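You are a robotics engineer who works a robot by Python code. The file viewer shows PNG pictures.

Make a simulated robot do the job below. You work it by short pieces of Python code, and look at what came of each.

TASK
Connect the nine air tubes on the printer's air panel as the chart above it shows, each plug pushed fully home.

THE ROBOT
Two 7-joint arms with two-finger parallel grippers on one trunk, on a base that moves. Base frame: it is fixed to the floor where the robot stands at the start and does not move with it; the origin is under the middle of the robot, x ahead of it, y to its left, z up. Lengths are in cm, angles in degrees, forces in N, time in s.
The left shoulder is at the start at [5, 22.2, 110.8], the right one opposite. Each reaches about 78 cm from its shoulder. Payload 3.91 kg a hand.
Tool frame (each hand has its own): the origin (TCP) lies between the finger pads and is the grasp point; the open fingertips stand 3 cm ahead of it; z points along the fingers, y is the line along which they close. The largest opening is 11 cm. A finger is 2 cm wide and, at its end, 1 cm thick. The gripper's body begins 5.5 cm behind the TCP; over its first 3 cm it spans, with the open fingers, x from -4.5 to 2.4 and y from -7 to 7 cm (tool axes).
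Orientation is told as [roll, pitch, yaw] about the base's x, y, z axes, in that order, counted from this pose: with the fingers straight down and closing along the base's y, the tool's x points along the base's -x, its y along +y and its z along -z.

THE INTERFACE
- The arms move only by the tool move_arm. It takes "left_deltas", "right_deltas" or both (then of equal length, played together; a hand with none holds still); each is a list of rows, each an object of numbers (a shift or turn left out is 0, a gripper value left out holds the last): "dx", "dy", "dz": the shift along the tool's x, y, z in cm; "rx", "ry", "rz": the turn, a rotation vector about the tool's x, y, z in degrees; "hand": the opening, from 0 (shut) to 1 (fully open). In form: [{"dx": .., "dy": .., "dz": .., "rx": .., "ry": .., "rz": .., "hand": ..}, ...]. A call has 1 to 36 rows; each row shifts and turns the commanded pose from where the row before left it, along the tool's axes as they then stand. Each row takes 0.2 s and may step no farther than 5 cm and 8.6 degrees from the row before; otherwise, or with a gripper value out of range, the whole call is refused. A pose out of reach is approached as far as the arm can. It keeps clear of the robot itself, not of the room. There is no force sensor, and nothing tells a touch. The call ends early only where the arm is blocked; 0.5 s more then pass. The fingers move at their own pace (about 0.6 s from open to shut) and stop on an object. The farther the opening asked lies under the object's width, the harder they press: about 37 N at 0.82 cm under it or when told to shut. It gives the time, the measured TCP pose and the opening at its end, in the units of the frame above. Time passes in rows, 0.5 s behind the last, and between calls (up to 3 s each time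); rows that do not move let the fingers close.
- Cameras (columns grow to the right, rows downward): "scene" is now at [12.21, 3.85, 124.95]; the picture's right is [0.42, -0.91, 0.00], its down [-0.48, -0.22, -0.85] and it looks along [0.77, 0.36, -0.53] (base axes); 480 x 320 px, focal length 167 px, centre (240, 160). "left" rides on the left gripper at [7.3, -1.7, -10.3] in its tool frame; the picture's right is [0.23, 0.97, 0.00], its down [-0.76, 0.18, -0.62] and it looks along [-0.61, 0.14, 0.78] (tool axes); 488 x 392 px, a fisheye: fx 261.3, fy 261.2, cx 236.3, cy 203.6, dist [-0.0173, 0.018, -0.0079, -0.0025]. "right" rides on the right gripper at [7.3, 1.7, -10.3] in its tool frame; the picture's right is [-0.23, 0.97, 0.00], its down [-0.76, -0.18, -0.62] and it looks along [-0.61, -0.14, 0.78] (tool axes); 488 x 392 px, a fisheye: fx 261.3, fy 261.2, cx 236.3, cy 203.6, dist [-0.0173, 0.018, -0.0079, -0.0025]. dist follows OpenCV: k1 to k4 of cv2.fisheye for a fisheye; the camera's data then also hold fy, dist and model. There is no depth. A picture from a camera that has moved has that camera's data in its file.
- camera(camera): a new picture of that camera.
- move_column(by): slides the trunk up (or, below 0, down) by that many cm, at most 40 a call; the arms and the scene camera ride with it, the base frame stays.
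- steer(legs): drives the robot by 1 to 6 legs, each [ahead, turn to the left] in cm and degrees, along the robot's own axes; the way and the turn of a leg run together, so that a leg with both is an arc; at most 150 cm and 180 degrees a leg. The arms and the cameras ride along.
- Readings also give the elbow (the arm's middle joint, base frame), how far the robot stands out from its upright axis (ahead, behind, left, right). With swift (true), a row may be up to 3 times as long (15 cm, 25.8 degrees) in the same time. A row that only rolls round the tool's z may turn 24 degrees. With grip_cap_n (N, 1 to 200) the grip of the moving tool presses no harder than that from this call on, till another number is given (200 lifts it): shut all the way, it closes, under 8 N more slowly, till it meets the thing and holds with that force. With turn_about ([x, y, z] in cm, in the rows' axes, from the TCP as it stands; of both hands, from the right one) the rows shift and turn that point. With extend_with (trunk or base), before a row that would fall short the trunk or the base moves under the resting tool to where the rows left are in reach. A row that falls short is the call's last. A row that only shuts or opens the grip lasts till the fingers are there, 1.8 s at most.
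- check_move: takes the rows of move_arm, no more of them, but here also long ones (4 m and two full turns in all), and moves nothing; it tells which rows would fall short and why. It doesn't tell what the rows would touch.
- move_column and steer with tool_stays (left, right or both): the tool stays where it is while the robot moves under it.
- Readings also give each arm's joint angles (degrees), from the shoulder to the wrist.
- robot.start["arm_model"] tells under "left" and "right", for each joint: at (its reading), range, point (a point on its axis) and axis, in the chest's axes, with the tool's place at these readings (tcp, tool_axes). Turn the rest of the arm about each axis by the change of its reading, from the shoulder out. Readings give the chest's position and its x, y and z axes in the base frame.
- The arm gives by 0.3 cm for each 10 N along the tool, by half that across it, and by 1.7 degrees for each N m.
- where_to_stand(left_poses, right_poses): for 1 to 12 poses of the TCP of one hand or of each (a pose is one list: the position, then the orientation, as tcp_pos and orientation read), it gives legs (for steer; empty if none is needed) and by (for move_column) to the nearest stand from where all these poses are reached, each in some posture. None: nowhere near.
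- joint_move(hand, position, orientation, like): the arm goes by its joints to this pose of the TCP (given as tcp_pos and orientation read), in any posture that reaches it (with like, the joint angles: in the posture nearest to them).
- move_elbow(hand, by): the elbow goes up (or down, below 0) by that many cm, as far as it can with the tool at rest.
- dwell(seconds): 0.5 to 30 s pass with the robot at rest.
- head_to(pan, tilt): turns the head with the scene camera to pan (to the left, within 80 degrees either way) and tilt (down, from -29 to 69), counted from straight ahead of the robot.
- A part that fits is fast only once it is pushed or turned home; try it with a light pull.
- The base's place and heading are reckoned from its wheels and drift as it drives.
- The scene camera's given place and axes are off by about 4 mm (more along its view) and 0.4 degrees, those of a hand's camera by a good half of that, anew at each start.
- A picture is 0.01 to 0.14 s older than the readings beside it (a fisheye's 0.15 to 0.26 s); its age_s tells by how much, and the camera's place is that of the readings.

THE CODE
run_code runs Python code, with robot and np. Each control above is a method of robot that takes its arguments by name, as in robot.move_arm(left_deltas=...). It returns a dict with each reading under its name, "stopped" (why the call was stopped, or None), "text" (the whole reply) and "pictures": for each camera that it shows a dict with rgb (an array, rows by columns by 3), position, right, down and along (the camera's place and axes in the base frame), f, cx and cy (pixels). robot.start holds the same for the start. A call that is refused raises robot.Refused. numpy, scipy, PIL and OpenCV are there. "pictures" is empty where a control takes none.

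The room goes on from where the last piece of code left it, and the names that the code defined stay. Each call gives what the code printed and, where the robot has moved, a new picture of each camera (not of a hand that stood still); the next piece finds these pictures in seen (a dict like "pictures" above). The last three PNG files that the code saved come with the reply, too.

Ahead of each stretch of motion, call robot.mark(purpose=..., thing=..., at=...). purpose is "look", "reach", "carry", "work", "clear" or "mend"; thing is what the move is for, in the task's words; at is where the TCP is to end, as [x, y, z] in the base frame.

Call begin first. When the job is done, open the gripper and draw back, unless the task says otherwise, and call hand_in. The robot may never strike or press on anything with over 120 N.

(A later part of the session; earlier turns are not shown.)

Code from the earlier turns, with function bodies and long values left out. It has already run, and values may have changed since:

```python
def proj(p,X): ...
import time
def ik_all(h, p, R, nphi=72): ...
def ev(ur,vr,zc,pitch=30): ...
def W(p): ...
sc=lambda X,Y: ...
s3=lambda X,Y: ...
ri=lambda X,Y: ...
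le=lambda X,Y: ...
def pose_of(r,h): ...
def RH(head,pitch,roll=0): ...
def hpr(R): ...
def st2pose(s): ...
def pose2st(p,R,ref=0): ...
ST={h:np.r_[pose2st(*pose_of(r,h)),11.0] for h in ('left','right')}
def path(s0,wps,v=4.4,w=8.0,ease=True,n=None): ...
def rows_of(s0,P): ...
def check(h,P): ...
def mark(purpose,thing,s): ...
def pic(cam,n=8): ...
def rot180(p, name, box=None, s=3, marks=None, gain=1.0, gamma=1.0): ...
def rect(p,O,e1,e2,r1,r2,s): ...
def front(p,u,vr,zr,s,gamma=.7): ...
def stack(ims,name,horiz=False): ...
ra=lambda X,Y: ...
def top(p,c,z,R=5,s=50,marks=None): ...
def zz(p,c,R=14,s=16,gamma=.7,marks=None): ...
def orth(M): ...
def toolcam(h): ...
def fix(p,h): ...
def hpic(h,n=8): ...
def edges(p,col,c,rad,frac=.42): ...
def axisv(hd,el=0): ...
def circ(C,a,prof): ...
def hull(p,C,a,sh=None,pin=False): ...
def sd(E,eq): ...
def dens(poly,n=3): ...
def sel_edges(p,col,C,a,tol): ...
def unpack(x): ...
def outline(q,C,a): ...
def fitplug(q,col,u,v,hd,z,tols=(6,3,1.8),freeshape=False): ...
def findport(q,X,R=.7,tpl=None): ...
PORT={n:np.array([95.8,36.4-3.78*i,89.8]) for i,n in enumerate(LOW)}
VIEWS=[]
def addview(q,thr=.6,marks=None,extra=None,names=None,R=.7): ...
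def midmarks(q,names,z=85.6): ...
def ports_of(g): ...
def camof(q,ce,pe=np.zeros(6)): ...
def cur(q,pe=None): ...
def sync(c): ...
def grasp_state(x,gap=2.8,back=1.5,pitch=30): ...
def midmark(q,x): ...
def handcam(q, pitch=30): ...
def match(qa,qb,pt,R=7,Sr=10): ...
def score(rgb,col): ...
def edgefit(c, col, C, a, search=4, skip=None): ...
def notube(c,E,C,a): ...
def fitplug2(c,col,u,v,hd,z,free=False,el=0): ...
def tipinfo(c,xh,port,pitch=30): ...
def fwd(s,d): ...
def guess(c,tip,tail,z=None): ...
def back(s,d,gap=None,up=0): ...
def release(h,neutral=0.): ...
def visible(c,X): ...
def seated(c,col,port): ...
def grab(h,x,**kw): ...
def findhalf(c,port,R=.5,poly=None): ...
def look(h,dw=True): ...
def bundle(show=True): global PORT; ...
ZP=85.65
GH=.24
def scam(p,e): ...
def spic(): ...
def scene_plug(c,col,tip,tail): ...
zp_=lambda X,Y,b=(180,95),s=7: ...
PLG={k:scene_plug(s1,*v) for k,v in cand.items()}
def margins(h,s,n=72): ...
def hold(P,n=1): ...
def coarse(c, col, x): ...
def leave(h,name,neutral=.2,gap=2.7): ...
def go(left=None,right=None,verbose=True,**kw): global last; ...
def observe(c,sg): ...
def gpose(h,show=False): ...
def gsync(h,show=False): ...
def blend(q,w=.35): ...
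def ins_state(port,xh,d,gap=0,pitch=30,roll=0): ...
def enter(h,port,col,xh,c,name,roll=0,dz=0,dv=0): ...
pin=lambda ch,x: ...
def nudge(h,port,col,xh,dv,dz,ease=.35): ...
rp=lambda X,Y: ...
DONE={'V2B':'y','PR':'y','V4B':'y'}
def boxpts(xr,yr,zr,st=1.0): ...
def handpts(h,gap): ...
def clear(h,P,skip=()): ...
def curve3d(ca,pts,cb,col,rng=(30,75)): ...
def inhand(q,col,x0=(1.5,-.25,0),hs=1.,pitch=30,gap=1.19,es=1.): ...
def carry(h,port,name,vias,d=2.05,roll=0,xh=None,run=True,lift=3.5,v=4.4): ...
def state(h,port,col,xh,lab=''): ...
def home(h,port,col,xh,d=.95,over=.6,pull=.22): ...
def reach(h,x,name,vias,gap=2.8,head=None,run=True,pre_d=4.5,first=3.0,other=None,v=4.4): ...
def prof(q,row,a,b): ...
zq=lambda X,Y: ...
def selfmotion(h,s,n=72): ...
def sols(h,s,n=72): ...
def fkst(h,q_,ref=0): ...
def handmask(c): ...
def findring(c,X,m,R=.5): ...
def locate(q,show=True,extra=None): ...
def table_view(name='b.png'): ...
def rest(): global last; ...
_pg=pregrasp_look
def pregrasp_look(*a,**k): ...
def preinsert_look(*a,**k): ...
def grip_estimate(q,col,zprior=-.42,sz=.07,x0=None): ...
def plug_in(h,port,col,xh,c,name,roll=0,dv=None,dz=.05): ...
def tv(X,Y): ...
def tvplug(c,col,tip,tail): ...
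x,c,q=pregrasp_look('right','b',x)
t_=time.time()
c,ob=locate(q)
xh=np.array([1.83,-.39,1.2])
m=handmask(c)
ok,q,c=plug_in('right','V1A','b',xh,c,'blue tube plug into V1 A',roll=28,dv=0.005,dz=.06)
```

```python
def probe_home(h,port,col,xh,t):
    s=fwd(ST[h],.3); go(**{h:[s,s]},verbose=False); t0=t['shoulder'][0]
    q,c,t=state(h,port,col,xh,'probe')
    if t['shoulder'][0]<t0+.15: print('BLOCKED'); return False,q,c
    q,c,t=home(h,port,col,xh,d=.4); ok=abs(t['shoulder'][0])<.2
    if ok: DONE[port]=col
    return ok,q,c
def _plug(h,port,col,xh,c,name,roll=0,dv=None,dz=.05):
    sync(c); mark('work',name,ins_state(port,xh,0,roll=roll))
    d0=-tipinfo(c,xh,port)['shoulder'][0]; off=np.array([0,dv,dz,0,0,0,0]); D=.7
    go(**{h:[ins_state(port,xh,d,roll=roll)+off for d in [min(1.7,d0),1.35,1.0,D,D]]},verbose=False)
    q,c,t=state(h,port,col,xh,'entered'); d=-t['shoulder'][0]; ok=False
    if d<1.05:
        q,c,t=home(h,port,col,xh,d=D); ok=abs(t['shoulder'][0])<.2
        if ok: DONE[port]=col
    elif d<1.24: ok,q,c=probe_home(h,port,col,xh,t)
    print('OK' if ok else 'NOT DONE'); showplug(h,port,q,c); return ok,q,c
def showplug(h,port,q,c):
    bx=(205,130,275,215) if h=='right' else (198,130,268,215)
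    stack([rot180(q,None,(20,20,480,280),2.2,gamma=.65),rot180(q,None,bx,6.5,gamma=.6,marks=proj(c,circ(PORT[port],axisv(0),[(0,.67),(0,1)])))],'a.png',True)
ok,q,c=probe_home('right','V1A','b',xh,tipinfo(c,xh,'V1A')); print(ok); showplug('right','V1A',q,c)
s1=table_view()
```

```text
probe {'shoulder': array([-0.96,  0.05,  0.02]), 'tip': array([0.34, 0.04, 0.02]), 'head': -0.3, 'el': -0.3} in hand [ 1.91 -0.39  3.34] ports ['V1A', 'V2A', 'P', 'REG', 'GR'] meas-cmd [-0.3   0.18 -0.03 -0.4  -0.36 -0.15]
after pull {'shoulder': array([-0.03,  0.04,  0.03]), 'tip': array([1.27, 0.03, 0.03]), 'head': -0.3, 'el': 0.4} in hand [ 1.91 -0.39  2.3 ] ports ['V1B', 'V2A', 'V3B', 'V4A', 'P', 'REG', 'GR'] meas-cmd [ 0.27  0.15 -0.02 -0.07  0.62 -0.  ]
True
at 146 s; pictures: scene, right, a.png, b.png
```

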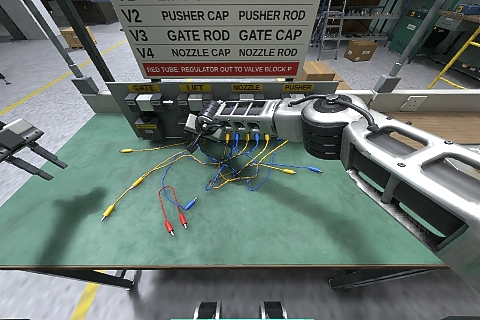

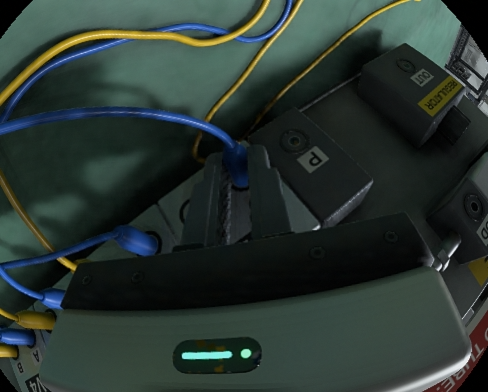

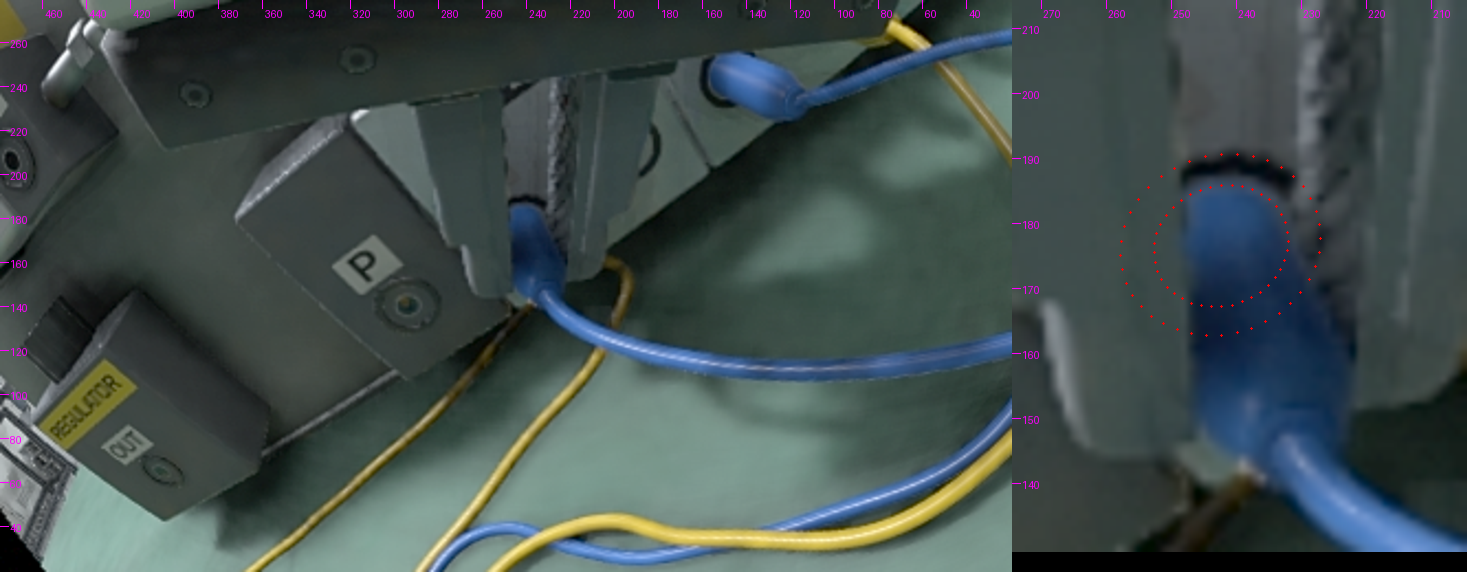

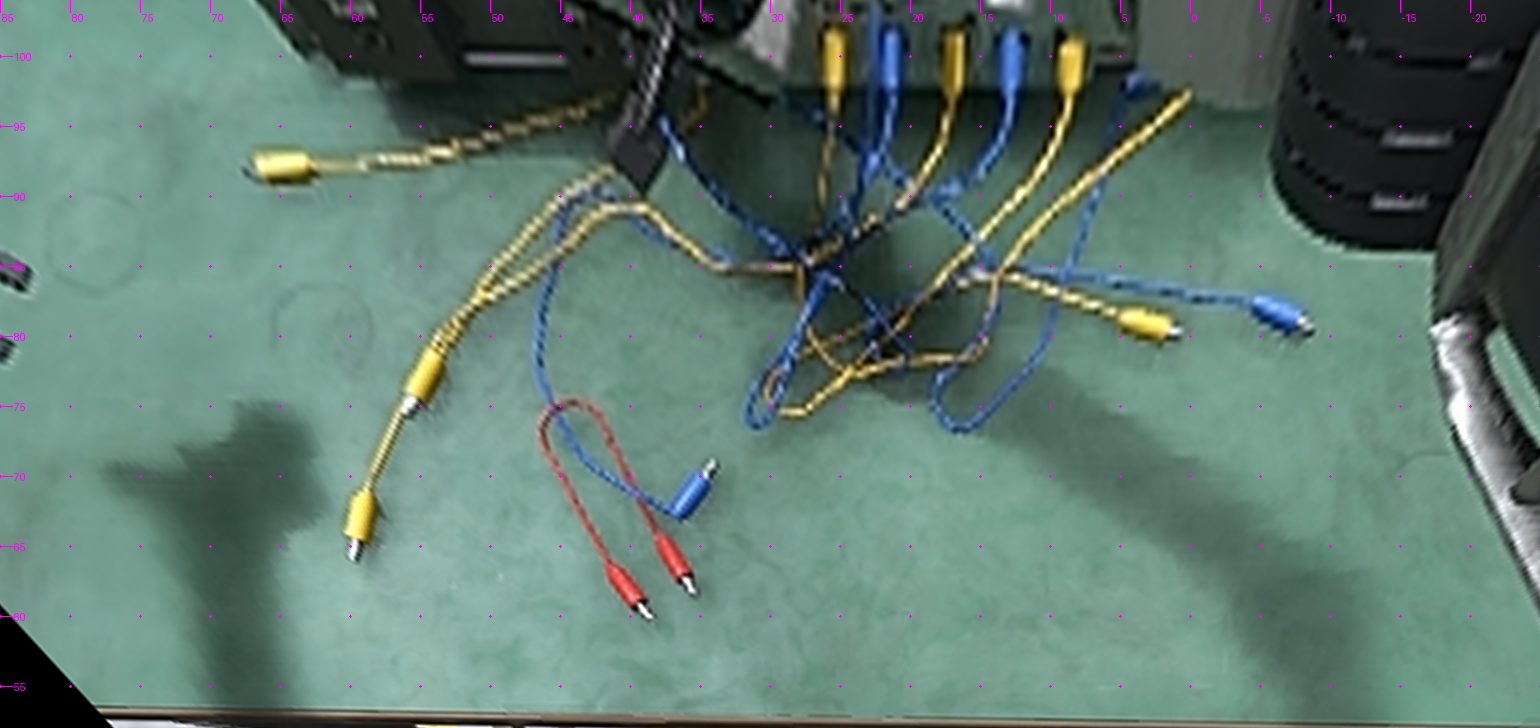

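```python
Lq=hpic('left'); cl=cur(Lq); xy=fitplug2(cl,'y',*coarse(cl,'y',PLG['Y1']),ZP)[0]; print(xy[:3].round(2), tvplug(s1,'y',(243,171),(315,165)))
def scoop_state(x,hd,gap,clr=.55,back_=1.5):
    G=np.array([x[0],x[1],ZP+GH])-back_*axisv(x[2]); r_=axisv(hd-90); return np.r_[G-r_*(gap/2-.67-clr),hd,30,0,gap]
for hd in (95,90,85):
  for gap in (9,10,11):
    s=scoop_state(xy,hd,gap); print(hd,gap,s[:2].round(1),clear('left',[s,back(s,4)]),margins('left',s))
```

```text
[91.27 65.9  98.06] [91.53791899 65.82967302 97.72555237]
95 9 [88.2 64.1] {'body': (-0.0, 'reg'), 'wrist': (1.7, 'cyl'), 'cam': (2.2, 'cyl'), 'fing': (0.8, 'reg')} (36, array([  80.,   36., -108.,   53.,   70.,  -79.,  120.]))
95 10 [87.7 64.1] {'body': (0.5, 'reg'), 'wrist': (2.2, 'cyl'), 'cam': (2.7, 'cyl'), 'fing': (0.8, 'reg')} (35, array([  81.,   37., -108.,   55.,   70.,  -80.,  121.]))
95 11 [87.2 64. ] {'body': (1.0, 'reg'), 'wrist': (2.7, 'cyl'), 'cam': (3.2, 'cyl'), 'fing': (0.8, 'reg')} (35, array([  81.,   39., -109.,   57.,   70.,  -80.,  122.]))
90 9 [88.2 64.4] {'body': (0.8, 'reg'), 'wrist': (2.7, 'reg'), 'cam': (3.7, 'reg'), 'fing': (1.4, 'reg')} (37, array([  81.,   39., -109.,   57.,   68.,  -78.,  117.]))
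90 10 [87.7 64.4] {'body': (1.3, 'reg'), 'wrist': (3.2, 'reg'), 'cam': (4.2, 'reg'), 'fing': (1.4, 'reg')} (37, array([  81.,   40., -109.,   59.,   68.,  -78.,  118.]))
90 11 [87.2 64.4] {'body': (1.8, 'reg'), 'wrist': (3.7, 'reg'), 'cam': (4.7, 'reg'), 'fing': (1.4, 'reg')} (37, array([  81.,   41., -109.,   61.,   68.,  -78.,  119.]))
85 9 [88.2 64.7] {'body': (1.3, 'reg'), 'wrist': (3.4, 'reg'), 'cam': (4.7, 'reg'), 'fing': (1.9, 'reg')} (38, array([  81.,   41., -109.,   60.,   67.,  -75.,  115.]))
85 10 [87.7 64.7] {'body': (1.8, 'reg'), 'wrist': (3.9, 'reg'), 'cam': (5.2, 'reg'), 'fing': (1.9, 'reg')} (38, array([  82.,   42., -109.,   62.,   66.,  -76.,  116.]))
85 11 [87.2 64.8] {'body': (2.3, 'reg'), 'wrist': (4.4, 'reg'), 'cam': (5.7, 'reg'), 'fing': (1.9, 'reg')} (37, array([  82.,   43., -110.,   64.,   66.,  -76.,  117.]))
at 146 s; pictures: none, as the robot has not moved
```

```python
xn=tvplug(s1,'y',(1182,335),(1122,317)); print(xn)
leave('right','blue tube plug in V1 A',neutral=.2,gap=2.2)
PR_=reach('right',xn,'',[[84,31,98,-8,30,18],[76,16,102,-60,30,4]],run=False)
gsync('left'); sc_=scoop_state(xy,90,10); pre=back(sc_,4.0)
PL=hold(path(ST['left'],[[77,68,99,-10,30,0,6],[84,64,94,70,30,0,10],pre])); print(len(PL),check('left',PL),clear('left',PL))
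mark('reach','yellow tube plug for V1 B',sc_)
go(left=PL,right=PR_)
x,c,q=pregrasp_look('left','y',xy)
rot180(q,'a.png',(40,20,440,280),3.5,gamma=.75,marks=outline(c,[x[0],x[1],ZP],axisv(x[2])))
```

```text
[  80.23265069    1.8783512  -106.29629261]
18 every row is in reach {'body': (3.2, 'NC'), 'wrist': (6.8, 'NC'), 'cam': (3.6, 'NC'), 'fing': (4.7, 'V2A')}
NOT RUN
27 every row is in reach {'body': (1.3, 'reg'), 'wrist': (3.2, 'cyl'), 'cam': (4.2, 'reg'), 'fing': (1.4, 'reg')}
left cmd [87.7  62.42 89.35 90.   30.    0.   10.  ] meas-cmd [0.16 0.04 0.06 0.3  0.   0.  ] gap 9.95 q [64.2, 39.2, -68.1, 62.8, 42.2, -96.3, 110.7] elbow [ 61.  60. 111.] chest z 120.88 t 153.1
right cmd [  81.28    5.48   89.79 -106.3    30.      0.      2.8 ] meas-cmd [-0.15  0.26 -0.16 -0.   -0.1  -0.17] gap 2.84 q [91.7, 8.1, -120.1, 67.0, -84.8, 92.0, -17.0] elbow [ 68.  -4. 121.] chest z 120.88 t 153.1
chain-reading [-0.16 -0.06  0.02] [-0.12 -0.06 -0.06]
plug [91.31 66.05 97.24] moved [ 0.05  0.15 -0.82] res 0.1 54
at 154 s; pictures: scene, right, left, a.png
```

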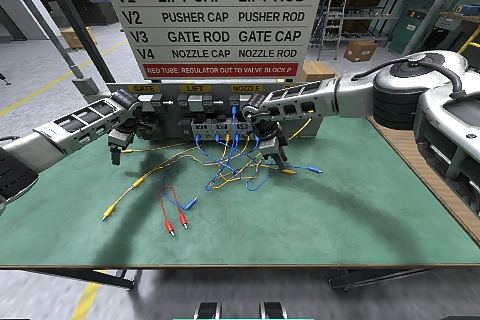

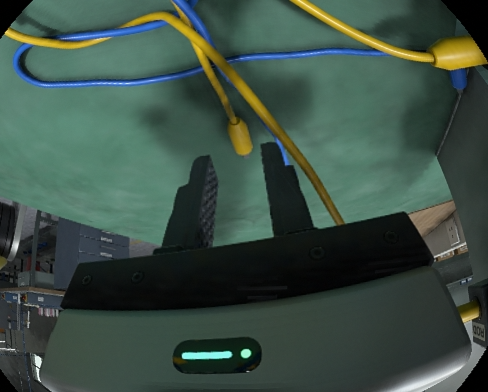

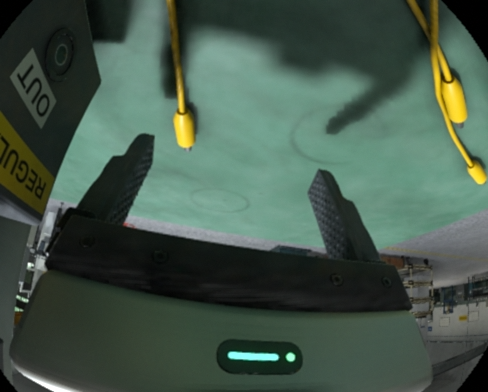

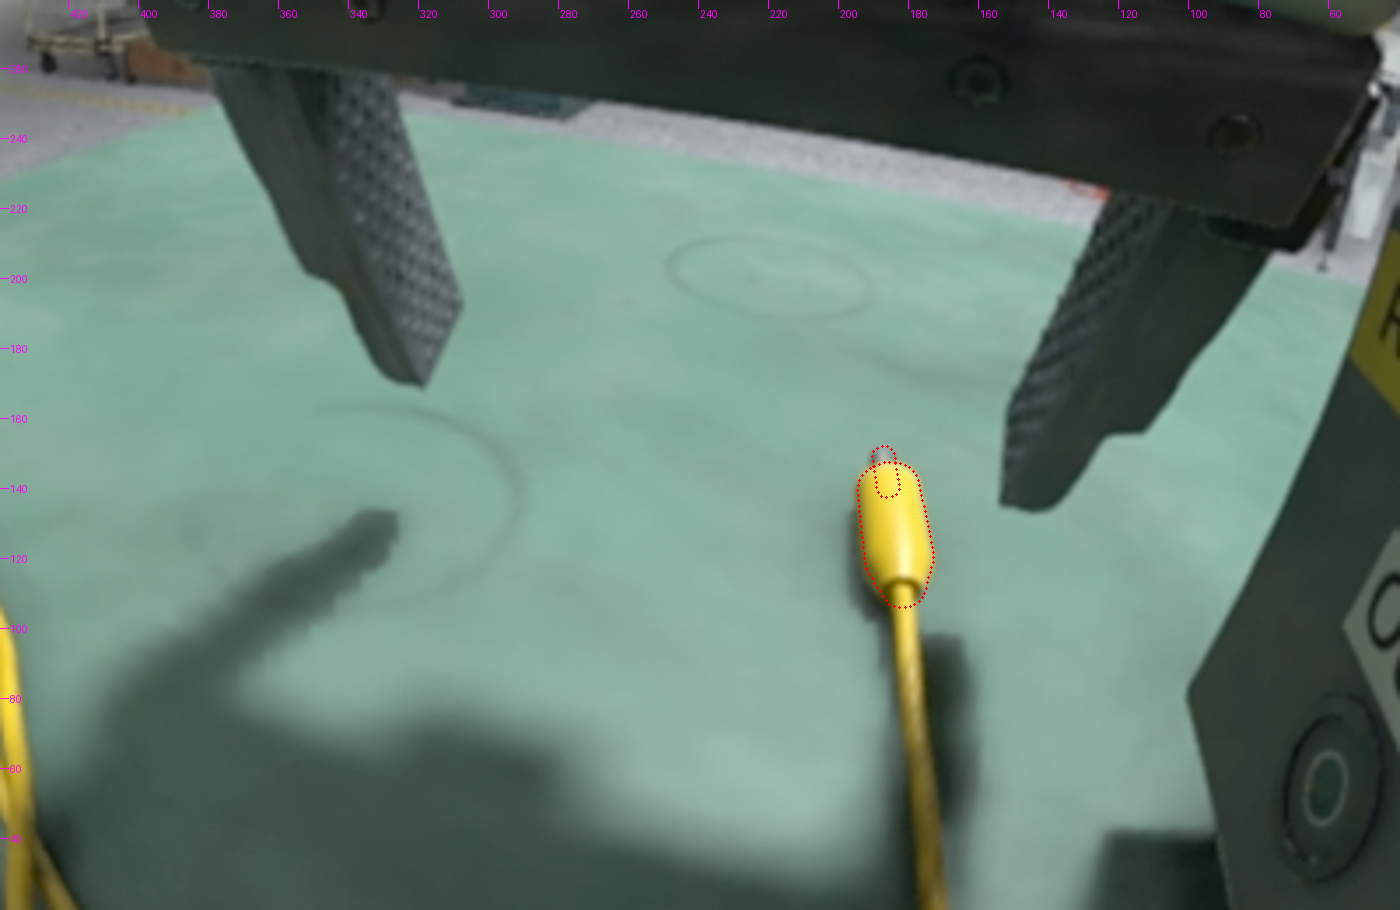

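```python
sync(c); s0=scoop_state(x,91,10); s0[2]+=.25
s1_=s0.copy(); s1_[:2]+=1.3*axisv(97+90)[:2]+np.array([0,-.45]); s1_[3]=96; s1_[6]=3.2
P=np.vstack([path(ST['left'],[s0],v=2.5),s0+np.outer(np.linspace(0,1,8)[1:],s1_-s0)]); print(clear('left',P),s1_.round(2))
go(left=hold(P))
x,c,q=pregrasp_look('left','y',[*(s1_[:2]+1.5*axisv(96)[:2]+.8*axisv(6)[:2]),96])
```

```text
{'body': (1.1, 'reg'), 'wrist': (3.0, 'cyl'), 'cam': (3.9, 'reg'), 'fing': (1.3, 'reg')} [86.43 63.89 86.14 96.   30.    0.    3.2 ]
left cmd [86.43 63.89 86.14 96.   30.    0.    3.2 ] meas-cmd [-0.13  0.01  0.04 -0.    0.1  -0.17] gap 3.23 q [60.5, 39.1, -67.0, 59.7, 41.3, -94.1, 114.9] elbow [ 60.  60. 109.] chest z 120.88 t 156.1
chain-reading [0.09 0.   0.06] [-0.25  0.08  0.04]
plug [ 86.76  64.36 113.64] moved [-0.31 -1.11 17.64] res 0.27 77
at 157 s; pictures: scene, left, a.png
```

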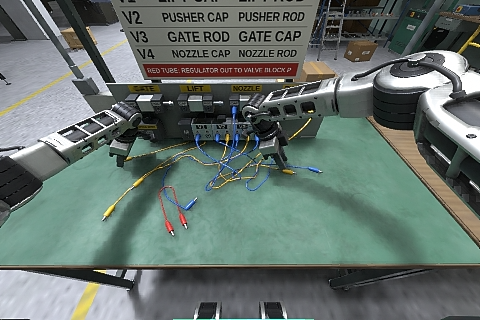

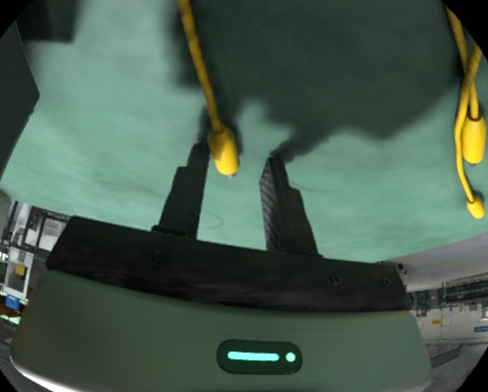

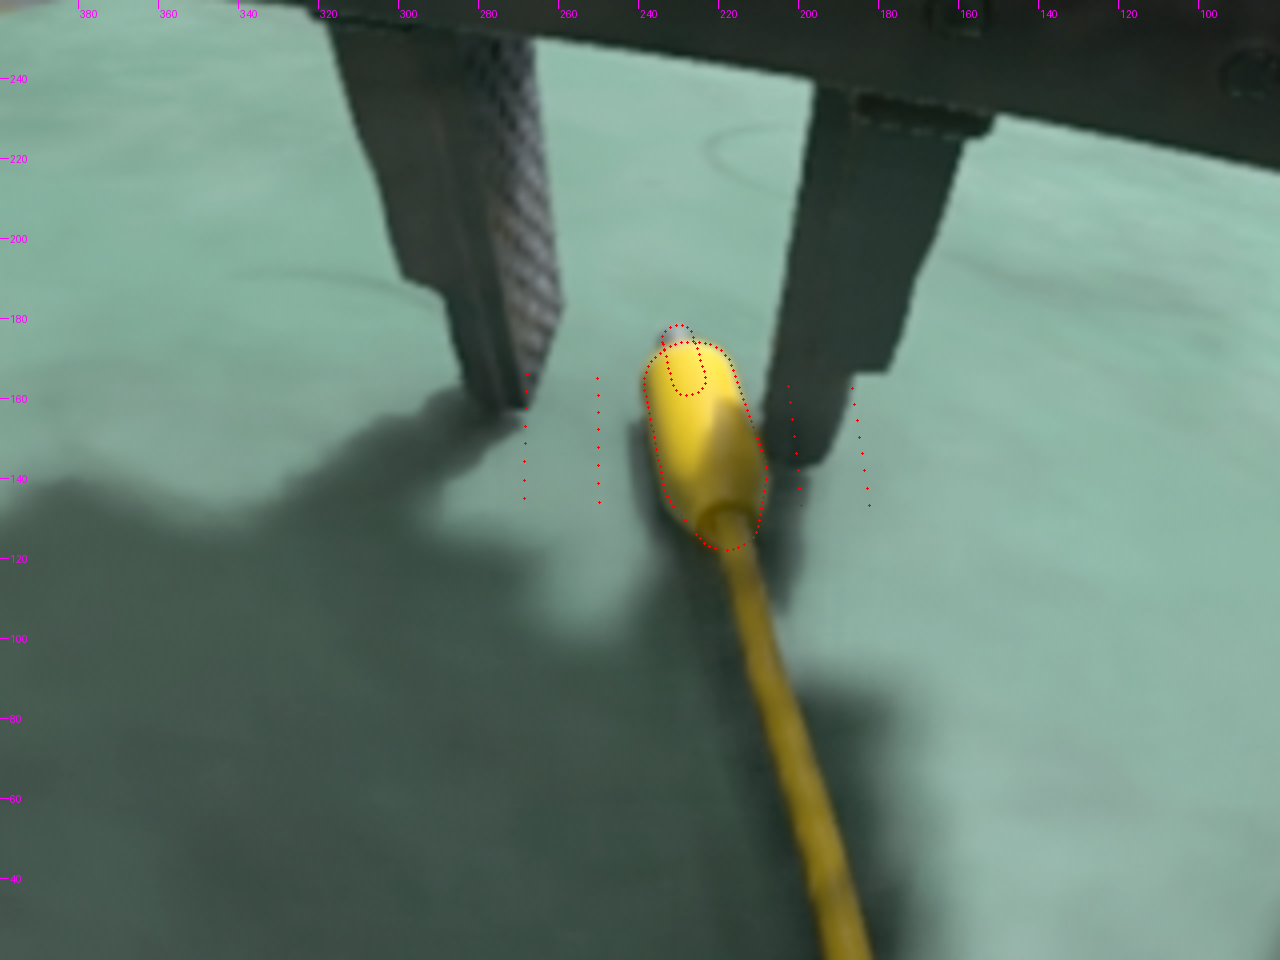

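```python
sync(c); g=grasp_state(x,gap=3.2,back=1.45); g[3]=97; g[:2]+=.35*axisv(97+90)[:2]; print(g.round(2),ST['left'].round(2),clear('left',g))
g2=g.copy(); g2[6]=2.0; gc=g.copy(); gc[6]=0
go(left=[g,g2,gc,gc]); rest()
q=hpic('left'); xh,ch,xf=grip_estimate(q,'y')
stack([rot180(q,None,(0,0,488,300),2,gamma=.7),rot180(q,None,(198,125,268,210),7,gamma=.6,marks=outline(ch,[xf[0],0,xf[1]],axisv(0,xf[2])))],'a.png',True)
```

```text
[86.99 62.98 85.89 97.   30.    0.    3.2 ] [86.34 63.87 86.12 95.94 30.09 -0.12  3.2 ] {'body': (1.1, 'reg'), 'wrist': (2.5, 'cyl'), 'cam': (3.4, 'reg'), 'fing': (4.9, 'reg')}
left cmd [86.99 62.98 85.89 97.   30.    0.    0.  ] meas-cmd [ 0.    0.04  0.19 -0.    0.1  -0.17] gap 1.26 q [61.3, 36.3, -67.0, 56.1, 40.9, -94.2, 115.1] elbow [ 61.  59. 109.] chest z 120.88 t 158.1
free fit [ 1.2  -0.3  -1.37] res 0.19 40 -> used [ 1.52 -0.47 -0.57]
at 159 s; pictures: scene, left, a.png
```

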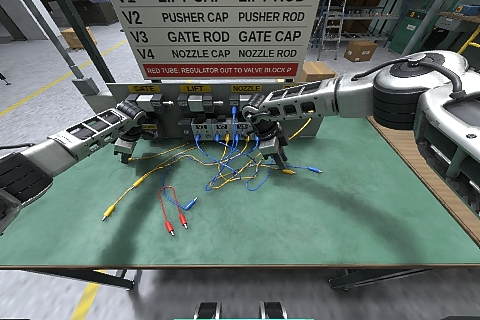

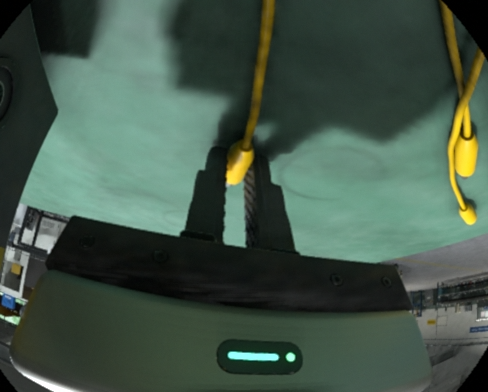

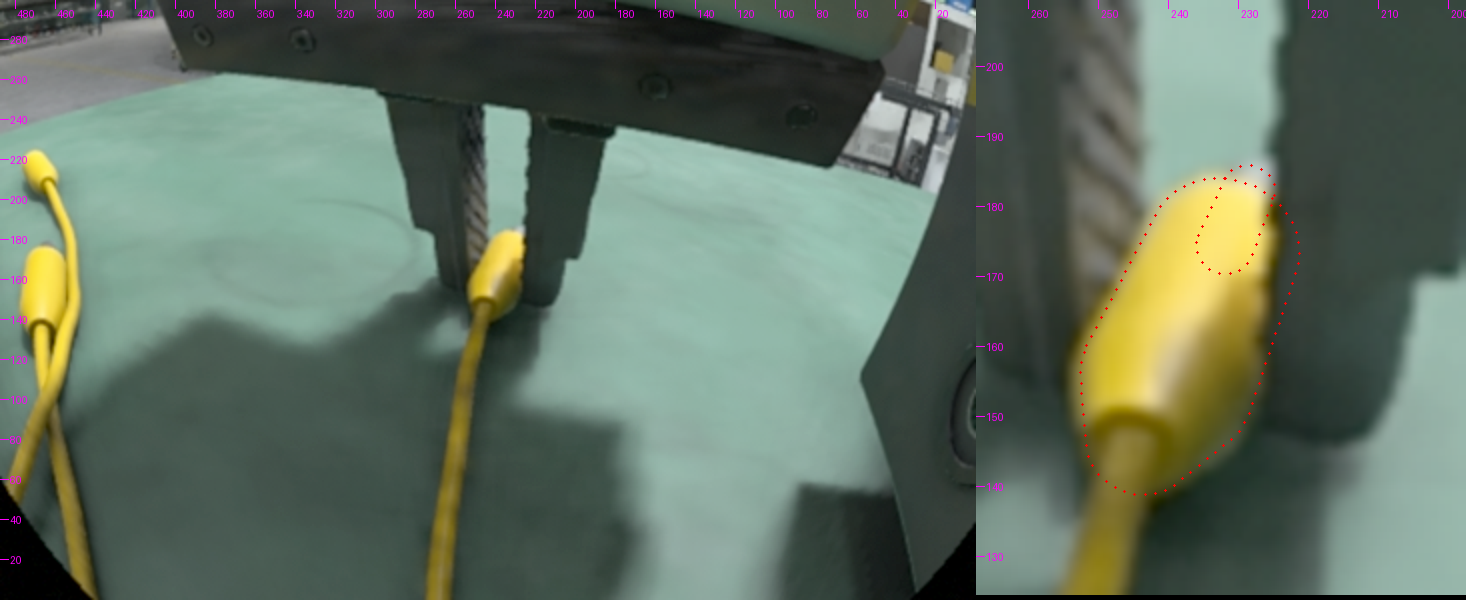

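```python
P=carry('left','V1B','yellow tube plug to V1 B',[[85,62,89.5,88],[78,54,96,45],[78,40,98,8]],lift=0,xh=xh)
xh,c,q,ob=preinsert_look('left','V1B','y',x0=xh)
s1=table_view()
```

```text
18 every row is in reach {'body': (2.6, 'reg'), 'wrist': (4.4, 'cyl'), 'cam': (5.3, 'reg'), 'fing': (1.4, 'V1A')}
left cmd [92.22 32.62 90.32 -0.3  30.57  0.    0.  ] meas-cmd [ 0.04 -0.02  0.14 -0.    0.04 -0.17] gap 1.25 q [65.2, 28.2, -76.5, 84.9, 42.5, -72.0, 58.8] elbow [ 63.  55. 110.] chest z 120.88 t 162.5
free fit [ 1.13 -0.25 -0.4 ] res 0.24 40 -> used [ 1.48 -0.44 -0.  ]
pose corr [ 0.02 -0.2   0.13  0.14 -0.01 -0.05] {'V1B': (0.91, 0.19, [0.0, -0.1]), 'V2A': (0.93, 0.3, [-0.1, 0.2]), 'V2B': (0.92, 0.27, [-0.2, 0.5]), 'V3A': (0.95, 0.31, [0.1, -0.3]), 'V3B': (0.94, 0.3, [-0.0, -0.1]), 'V4A': (0.89, 0.28, [0.1, -0.1]), 'P': (0.65, 1.0, [0.1, -0.1]), 'REG': (0.49, 1.0, [-0.1, 0.3])}
{'shoulder': array([-2.11,  0.03,  0.16]), 'tip': array([-0.81,  0.03,  0.17]), 'head': 0.2, 'el': 0.7}
at 163 s; pictures: scene, left, a.png, b.png
```

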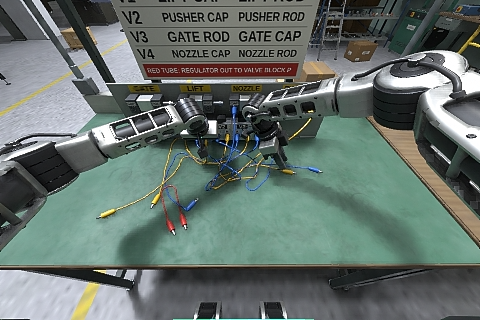

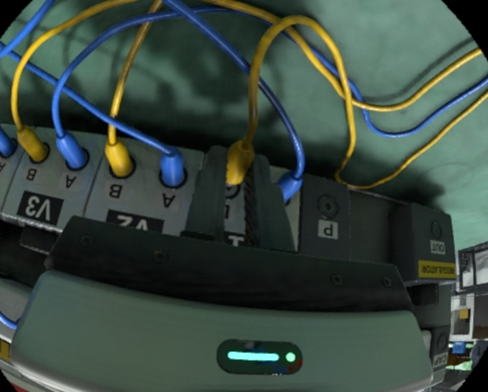

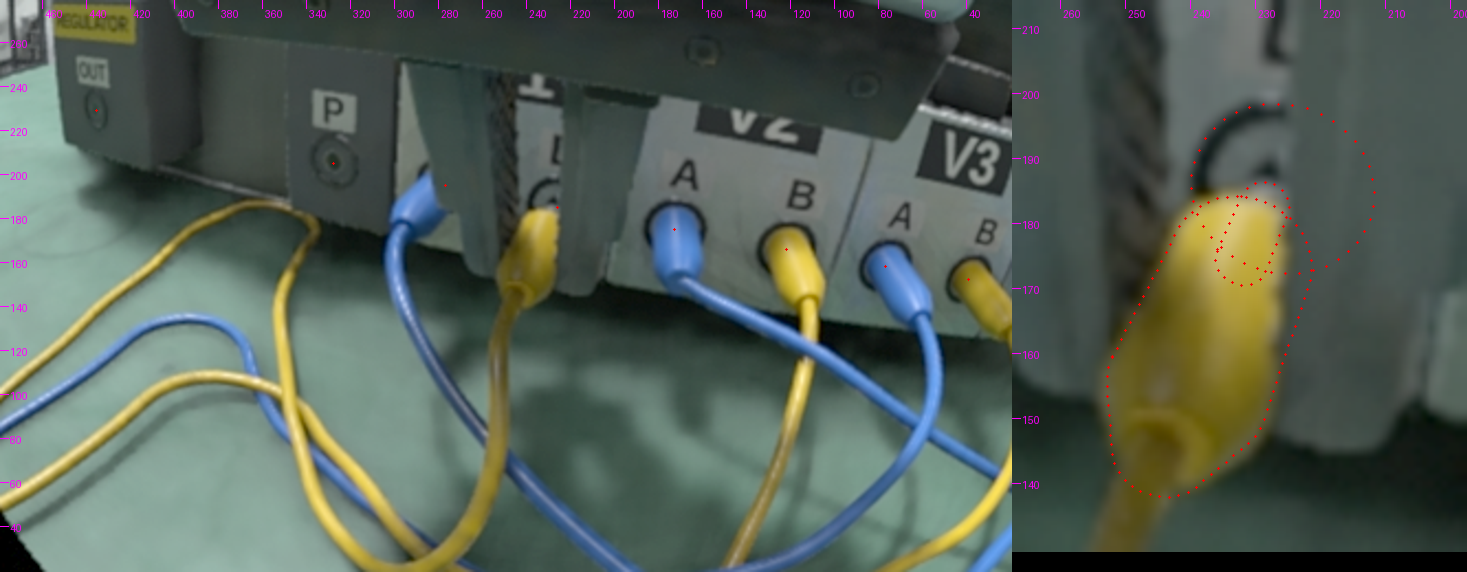

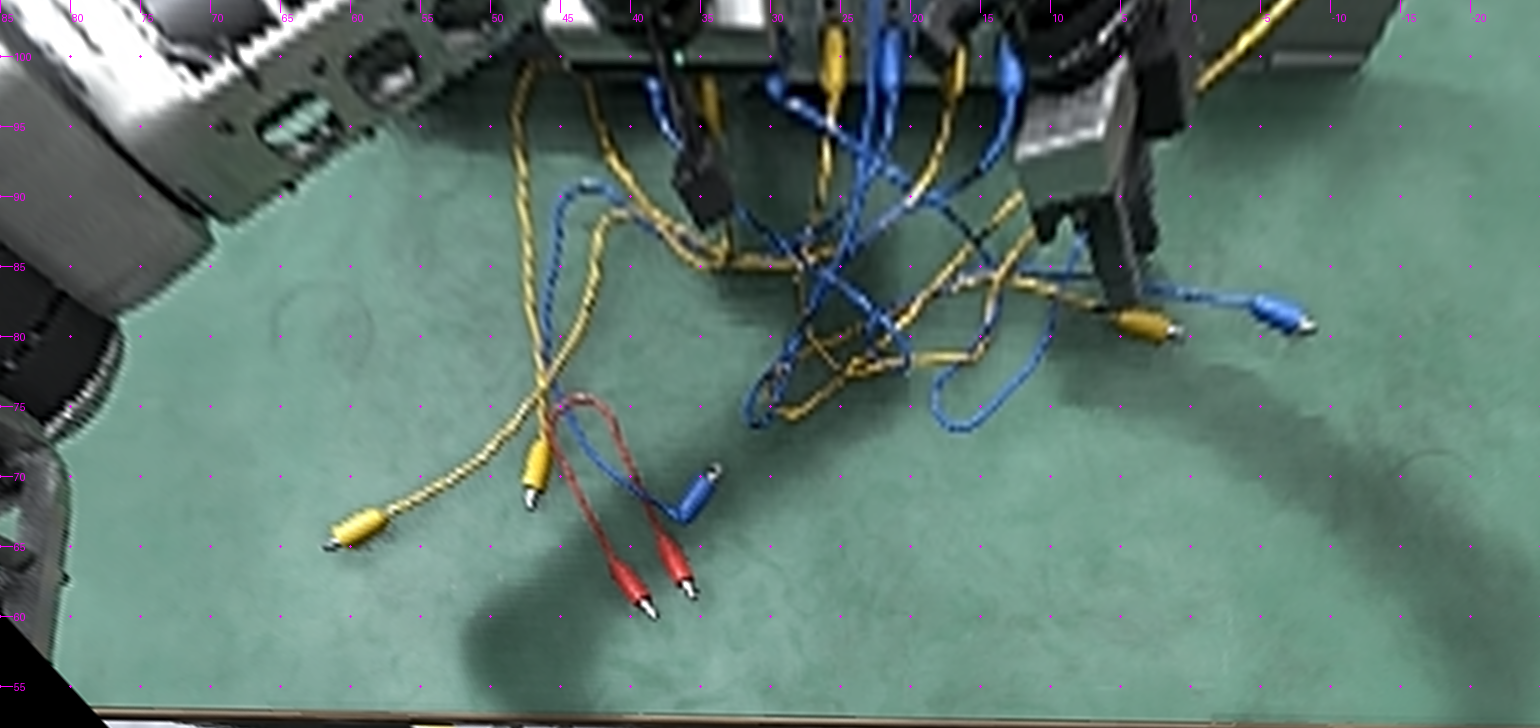

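```python
VIEWS.append(dict(q=q,ports=ob,marks={},stale=False))
ok,q,c=plug_in('left','V1B','y',xh,c,'yellow tube plug into V1 B')
VIEWS.append(dict(q=q,ports=locate(q,show=False)[1],marks={},stale=False))
print({pt:seated(c,DONE[pt],pt) for pt in ('V1A','V2A','V2B','V3A')})
s1=table_view()
```

```text
aligned {'shoulder': array([-1.84, -0.07, -0.04]), 'tip': array([-0.54, -0.06, -0.04]), 'head': 0.3, 'el': -0.1} in hand [ 1.34 -0.44 -1.27] ports ['V1B', 'V2A', 'V2B', 'V3A', 'V3B', 'V4A', 'P', 'REG', 'GC'] meas-cmd [ 0.19  0.15 -0.19  0.3  -0.1   0.17]
entered {'shoulder': array([-0.8 , -0.05,  0.06]), 'tip': array([ 0.5 , -0.05,  0.05]), 'head': -0.2, 'el': -0.3} in hand [ 1.51 -0.44 -0.76] ports ['V2A', 'V2B', 'V3A', 'V3B', 'P', 'GC'] meas-cmd [-0.01  0.14 -0.09 -0.25 -0.3   0.09]
after pull {'shoulder': array([ 0.03, -0.04,  0.06]), 'tip': array([ 1.33, -0.05,  0.05]), 'head': -0.3, 'el': -0.2} in hand [ 1.38 -0.44 -1.3 ] ports ['V1A', 'V2A', 'V2B', 'V3A', 'V3B', 'P', 'REG', 'GC'] meas-cmd [ 0.44  0.13 -0.02 -0.35 -0.1   0.09]
OK
{'V1A': (-0.05, 0.73, 45), 'V2A': (0.13, 0.32, 67), 'V2B': (0.09, 0.53, 70), 'V3A': (0.05, 1.16, 64)}
at 167 s; pictures: scene, left, a.png, b.png
```

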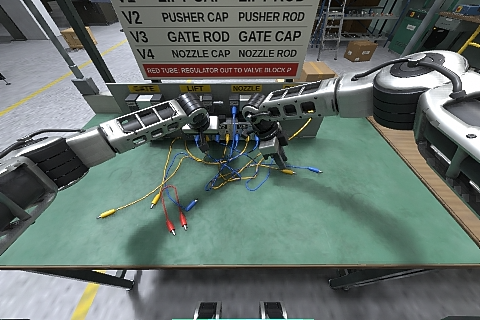

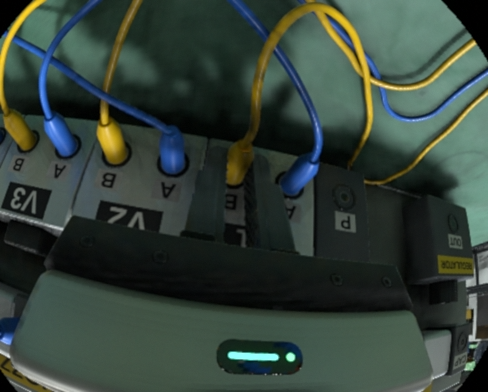

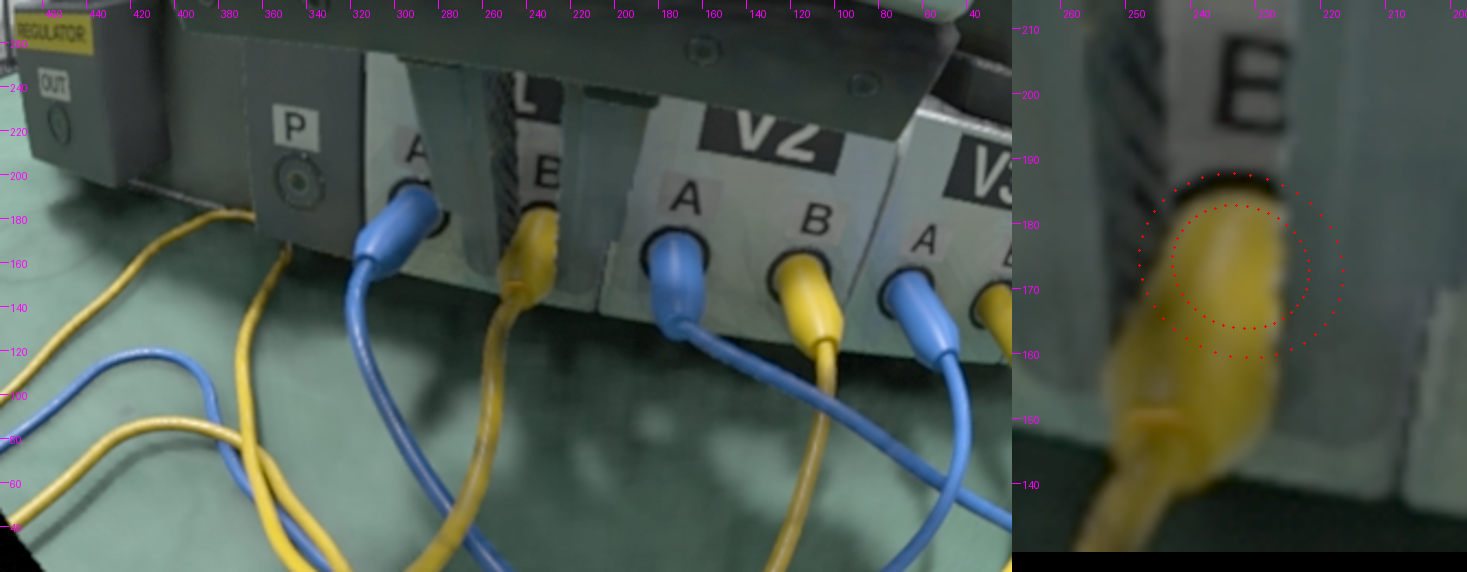

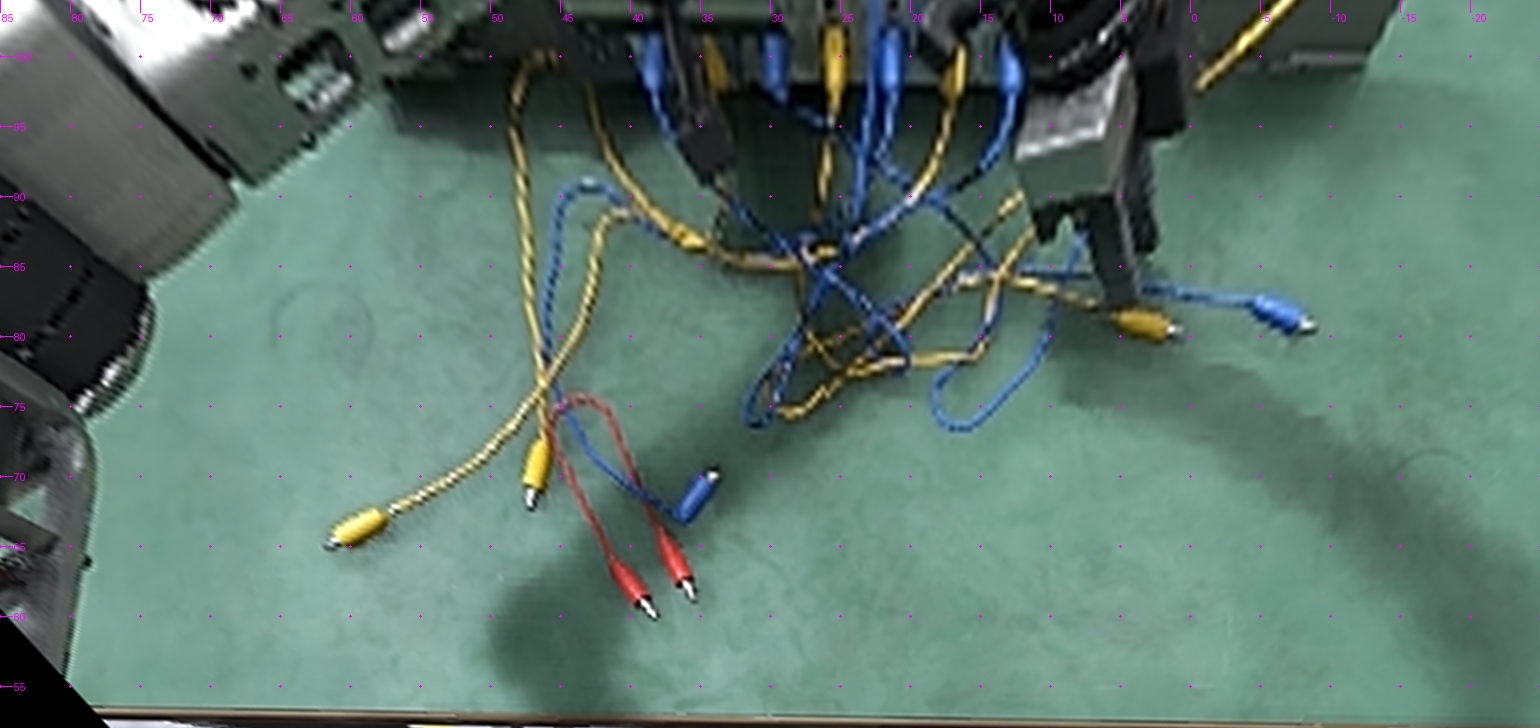

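```python
xr1=tvplug(s1,'r',(657,615),(614,560)); print(xr1, tvplug(s1,'r',(695,601),(663,538)))
leave('left','yellow tube plug in V1 B',neutral=.25,gap=2.5)
P=reach('left',xr1,'red tube plug for valve block P',[[84,37,99,-15],[70,44,99,-100]])
xr1,cl,ql=pregrasp_look('left','r',xr1,'b.png')
x,c,q=_pg('right','y',xn)
```

```text
[  61.32374889   39.23587011 -143.25963578] [  62.65064739   36.19725077 -154.46625277]
22 every row is in reach {'body': (5.0, 'cyl'), 'wrist': (9.9, 'cyl'), 'cam': (9.8, 'table'), 'fing': (4.0, 'valves')}
left cmd [  64.33   41.48   89.79 -143.26   30.      0.      2.8 ] meas-cmd [-0.01 -0.11 -0.08  0.11  0.   -0.26] gap 2.81 q [58.2, 60.4, -74.9, 109.1, 101.2, -86.6, -97.8] elbow [ 52.  68. 112.] chest z 120.67 t 172.4
chain-reading [ 0.09 -0.01 -0.09] [-0.07 -0.11 -0.02]
plug [  60.74   38.74 -142.57] moved [-0.58 -0.5   0.69] res 0.12 55
chain-reading [ 0.05 -0.28  0.15] [-0.25 -0.11 -0.11]
plug [  80.23    1.69 -105.92] moved [-0.01 -0.18  0.38] res 0.04 58
at 173 s; pictures: scene, left, b.png, a.png
```

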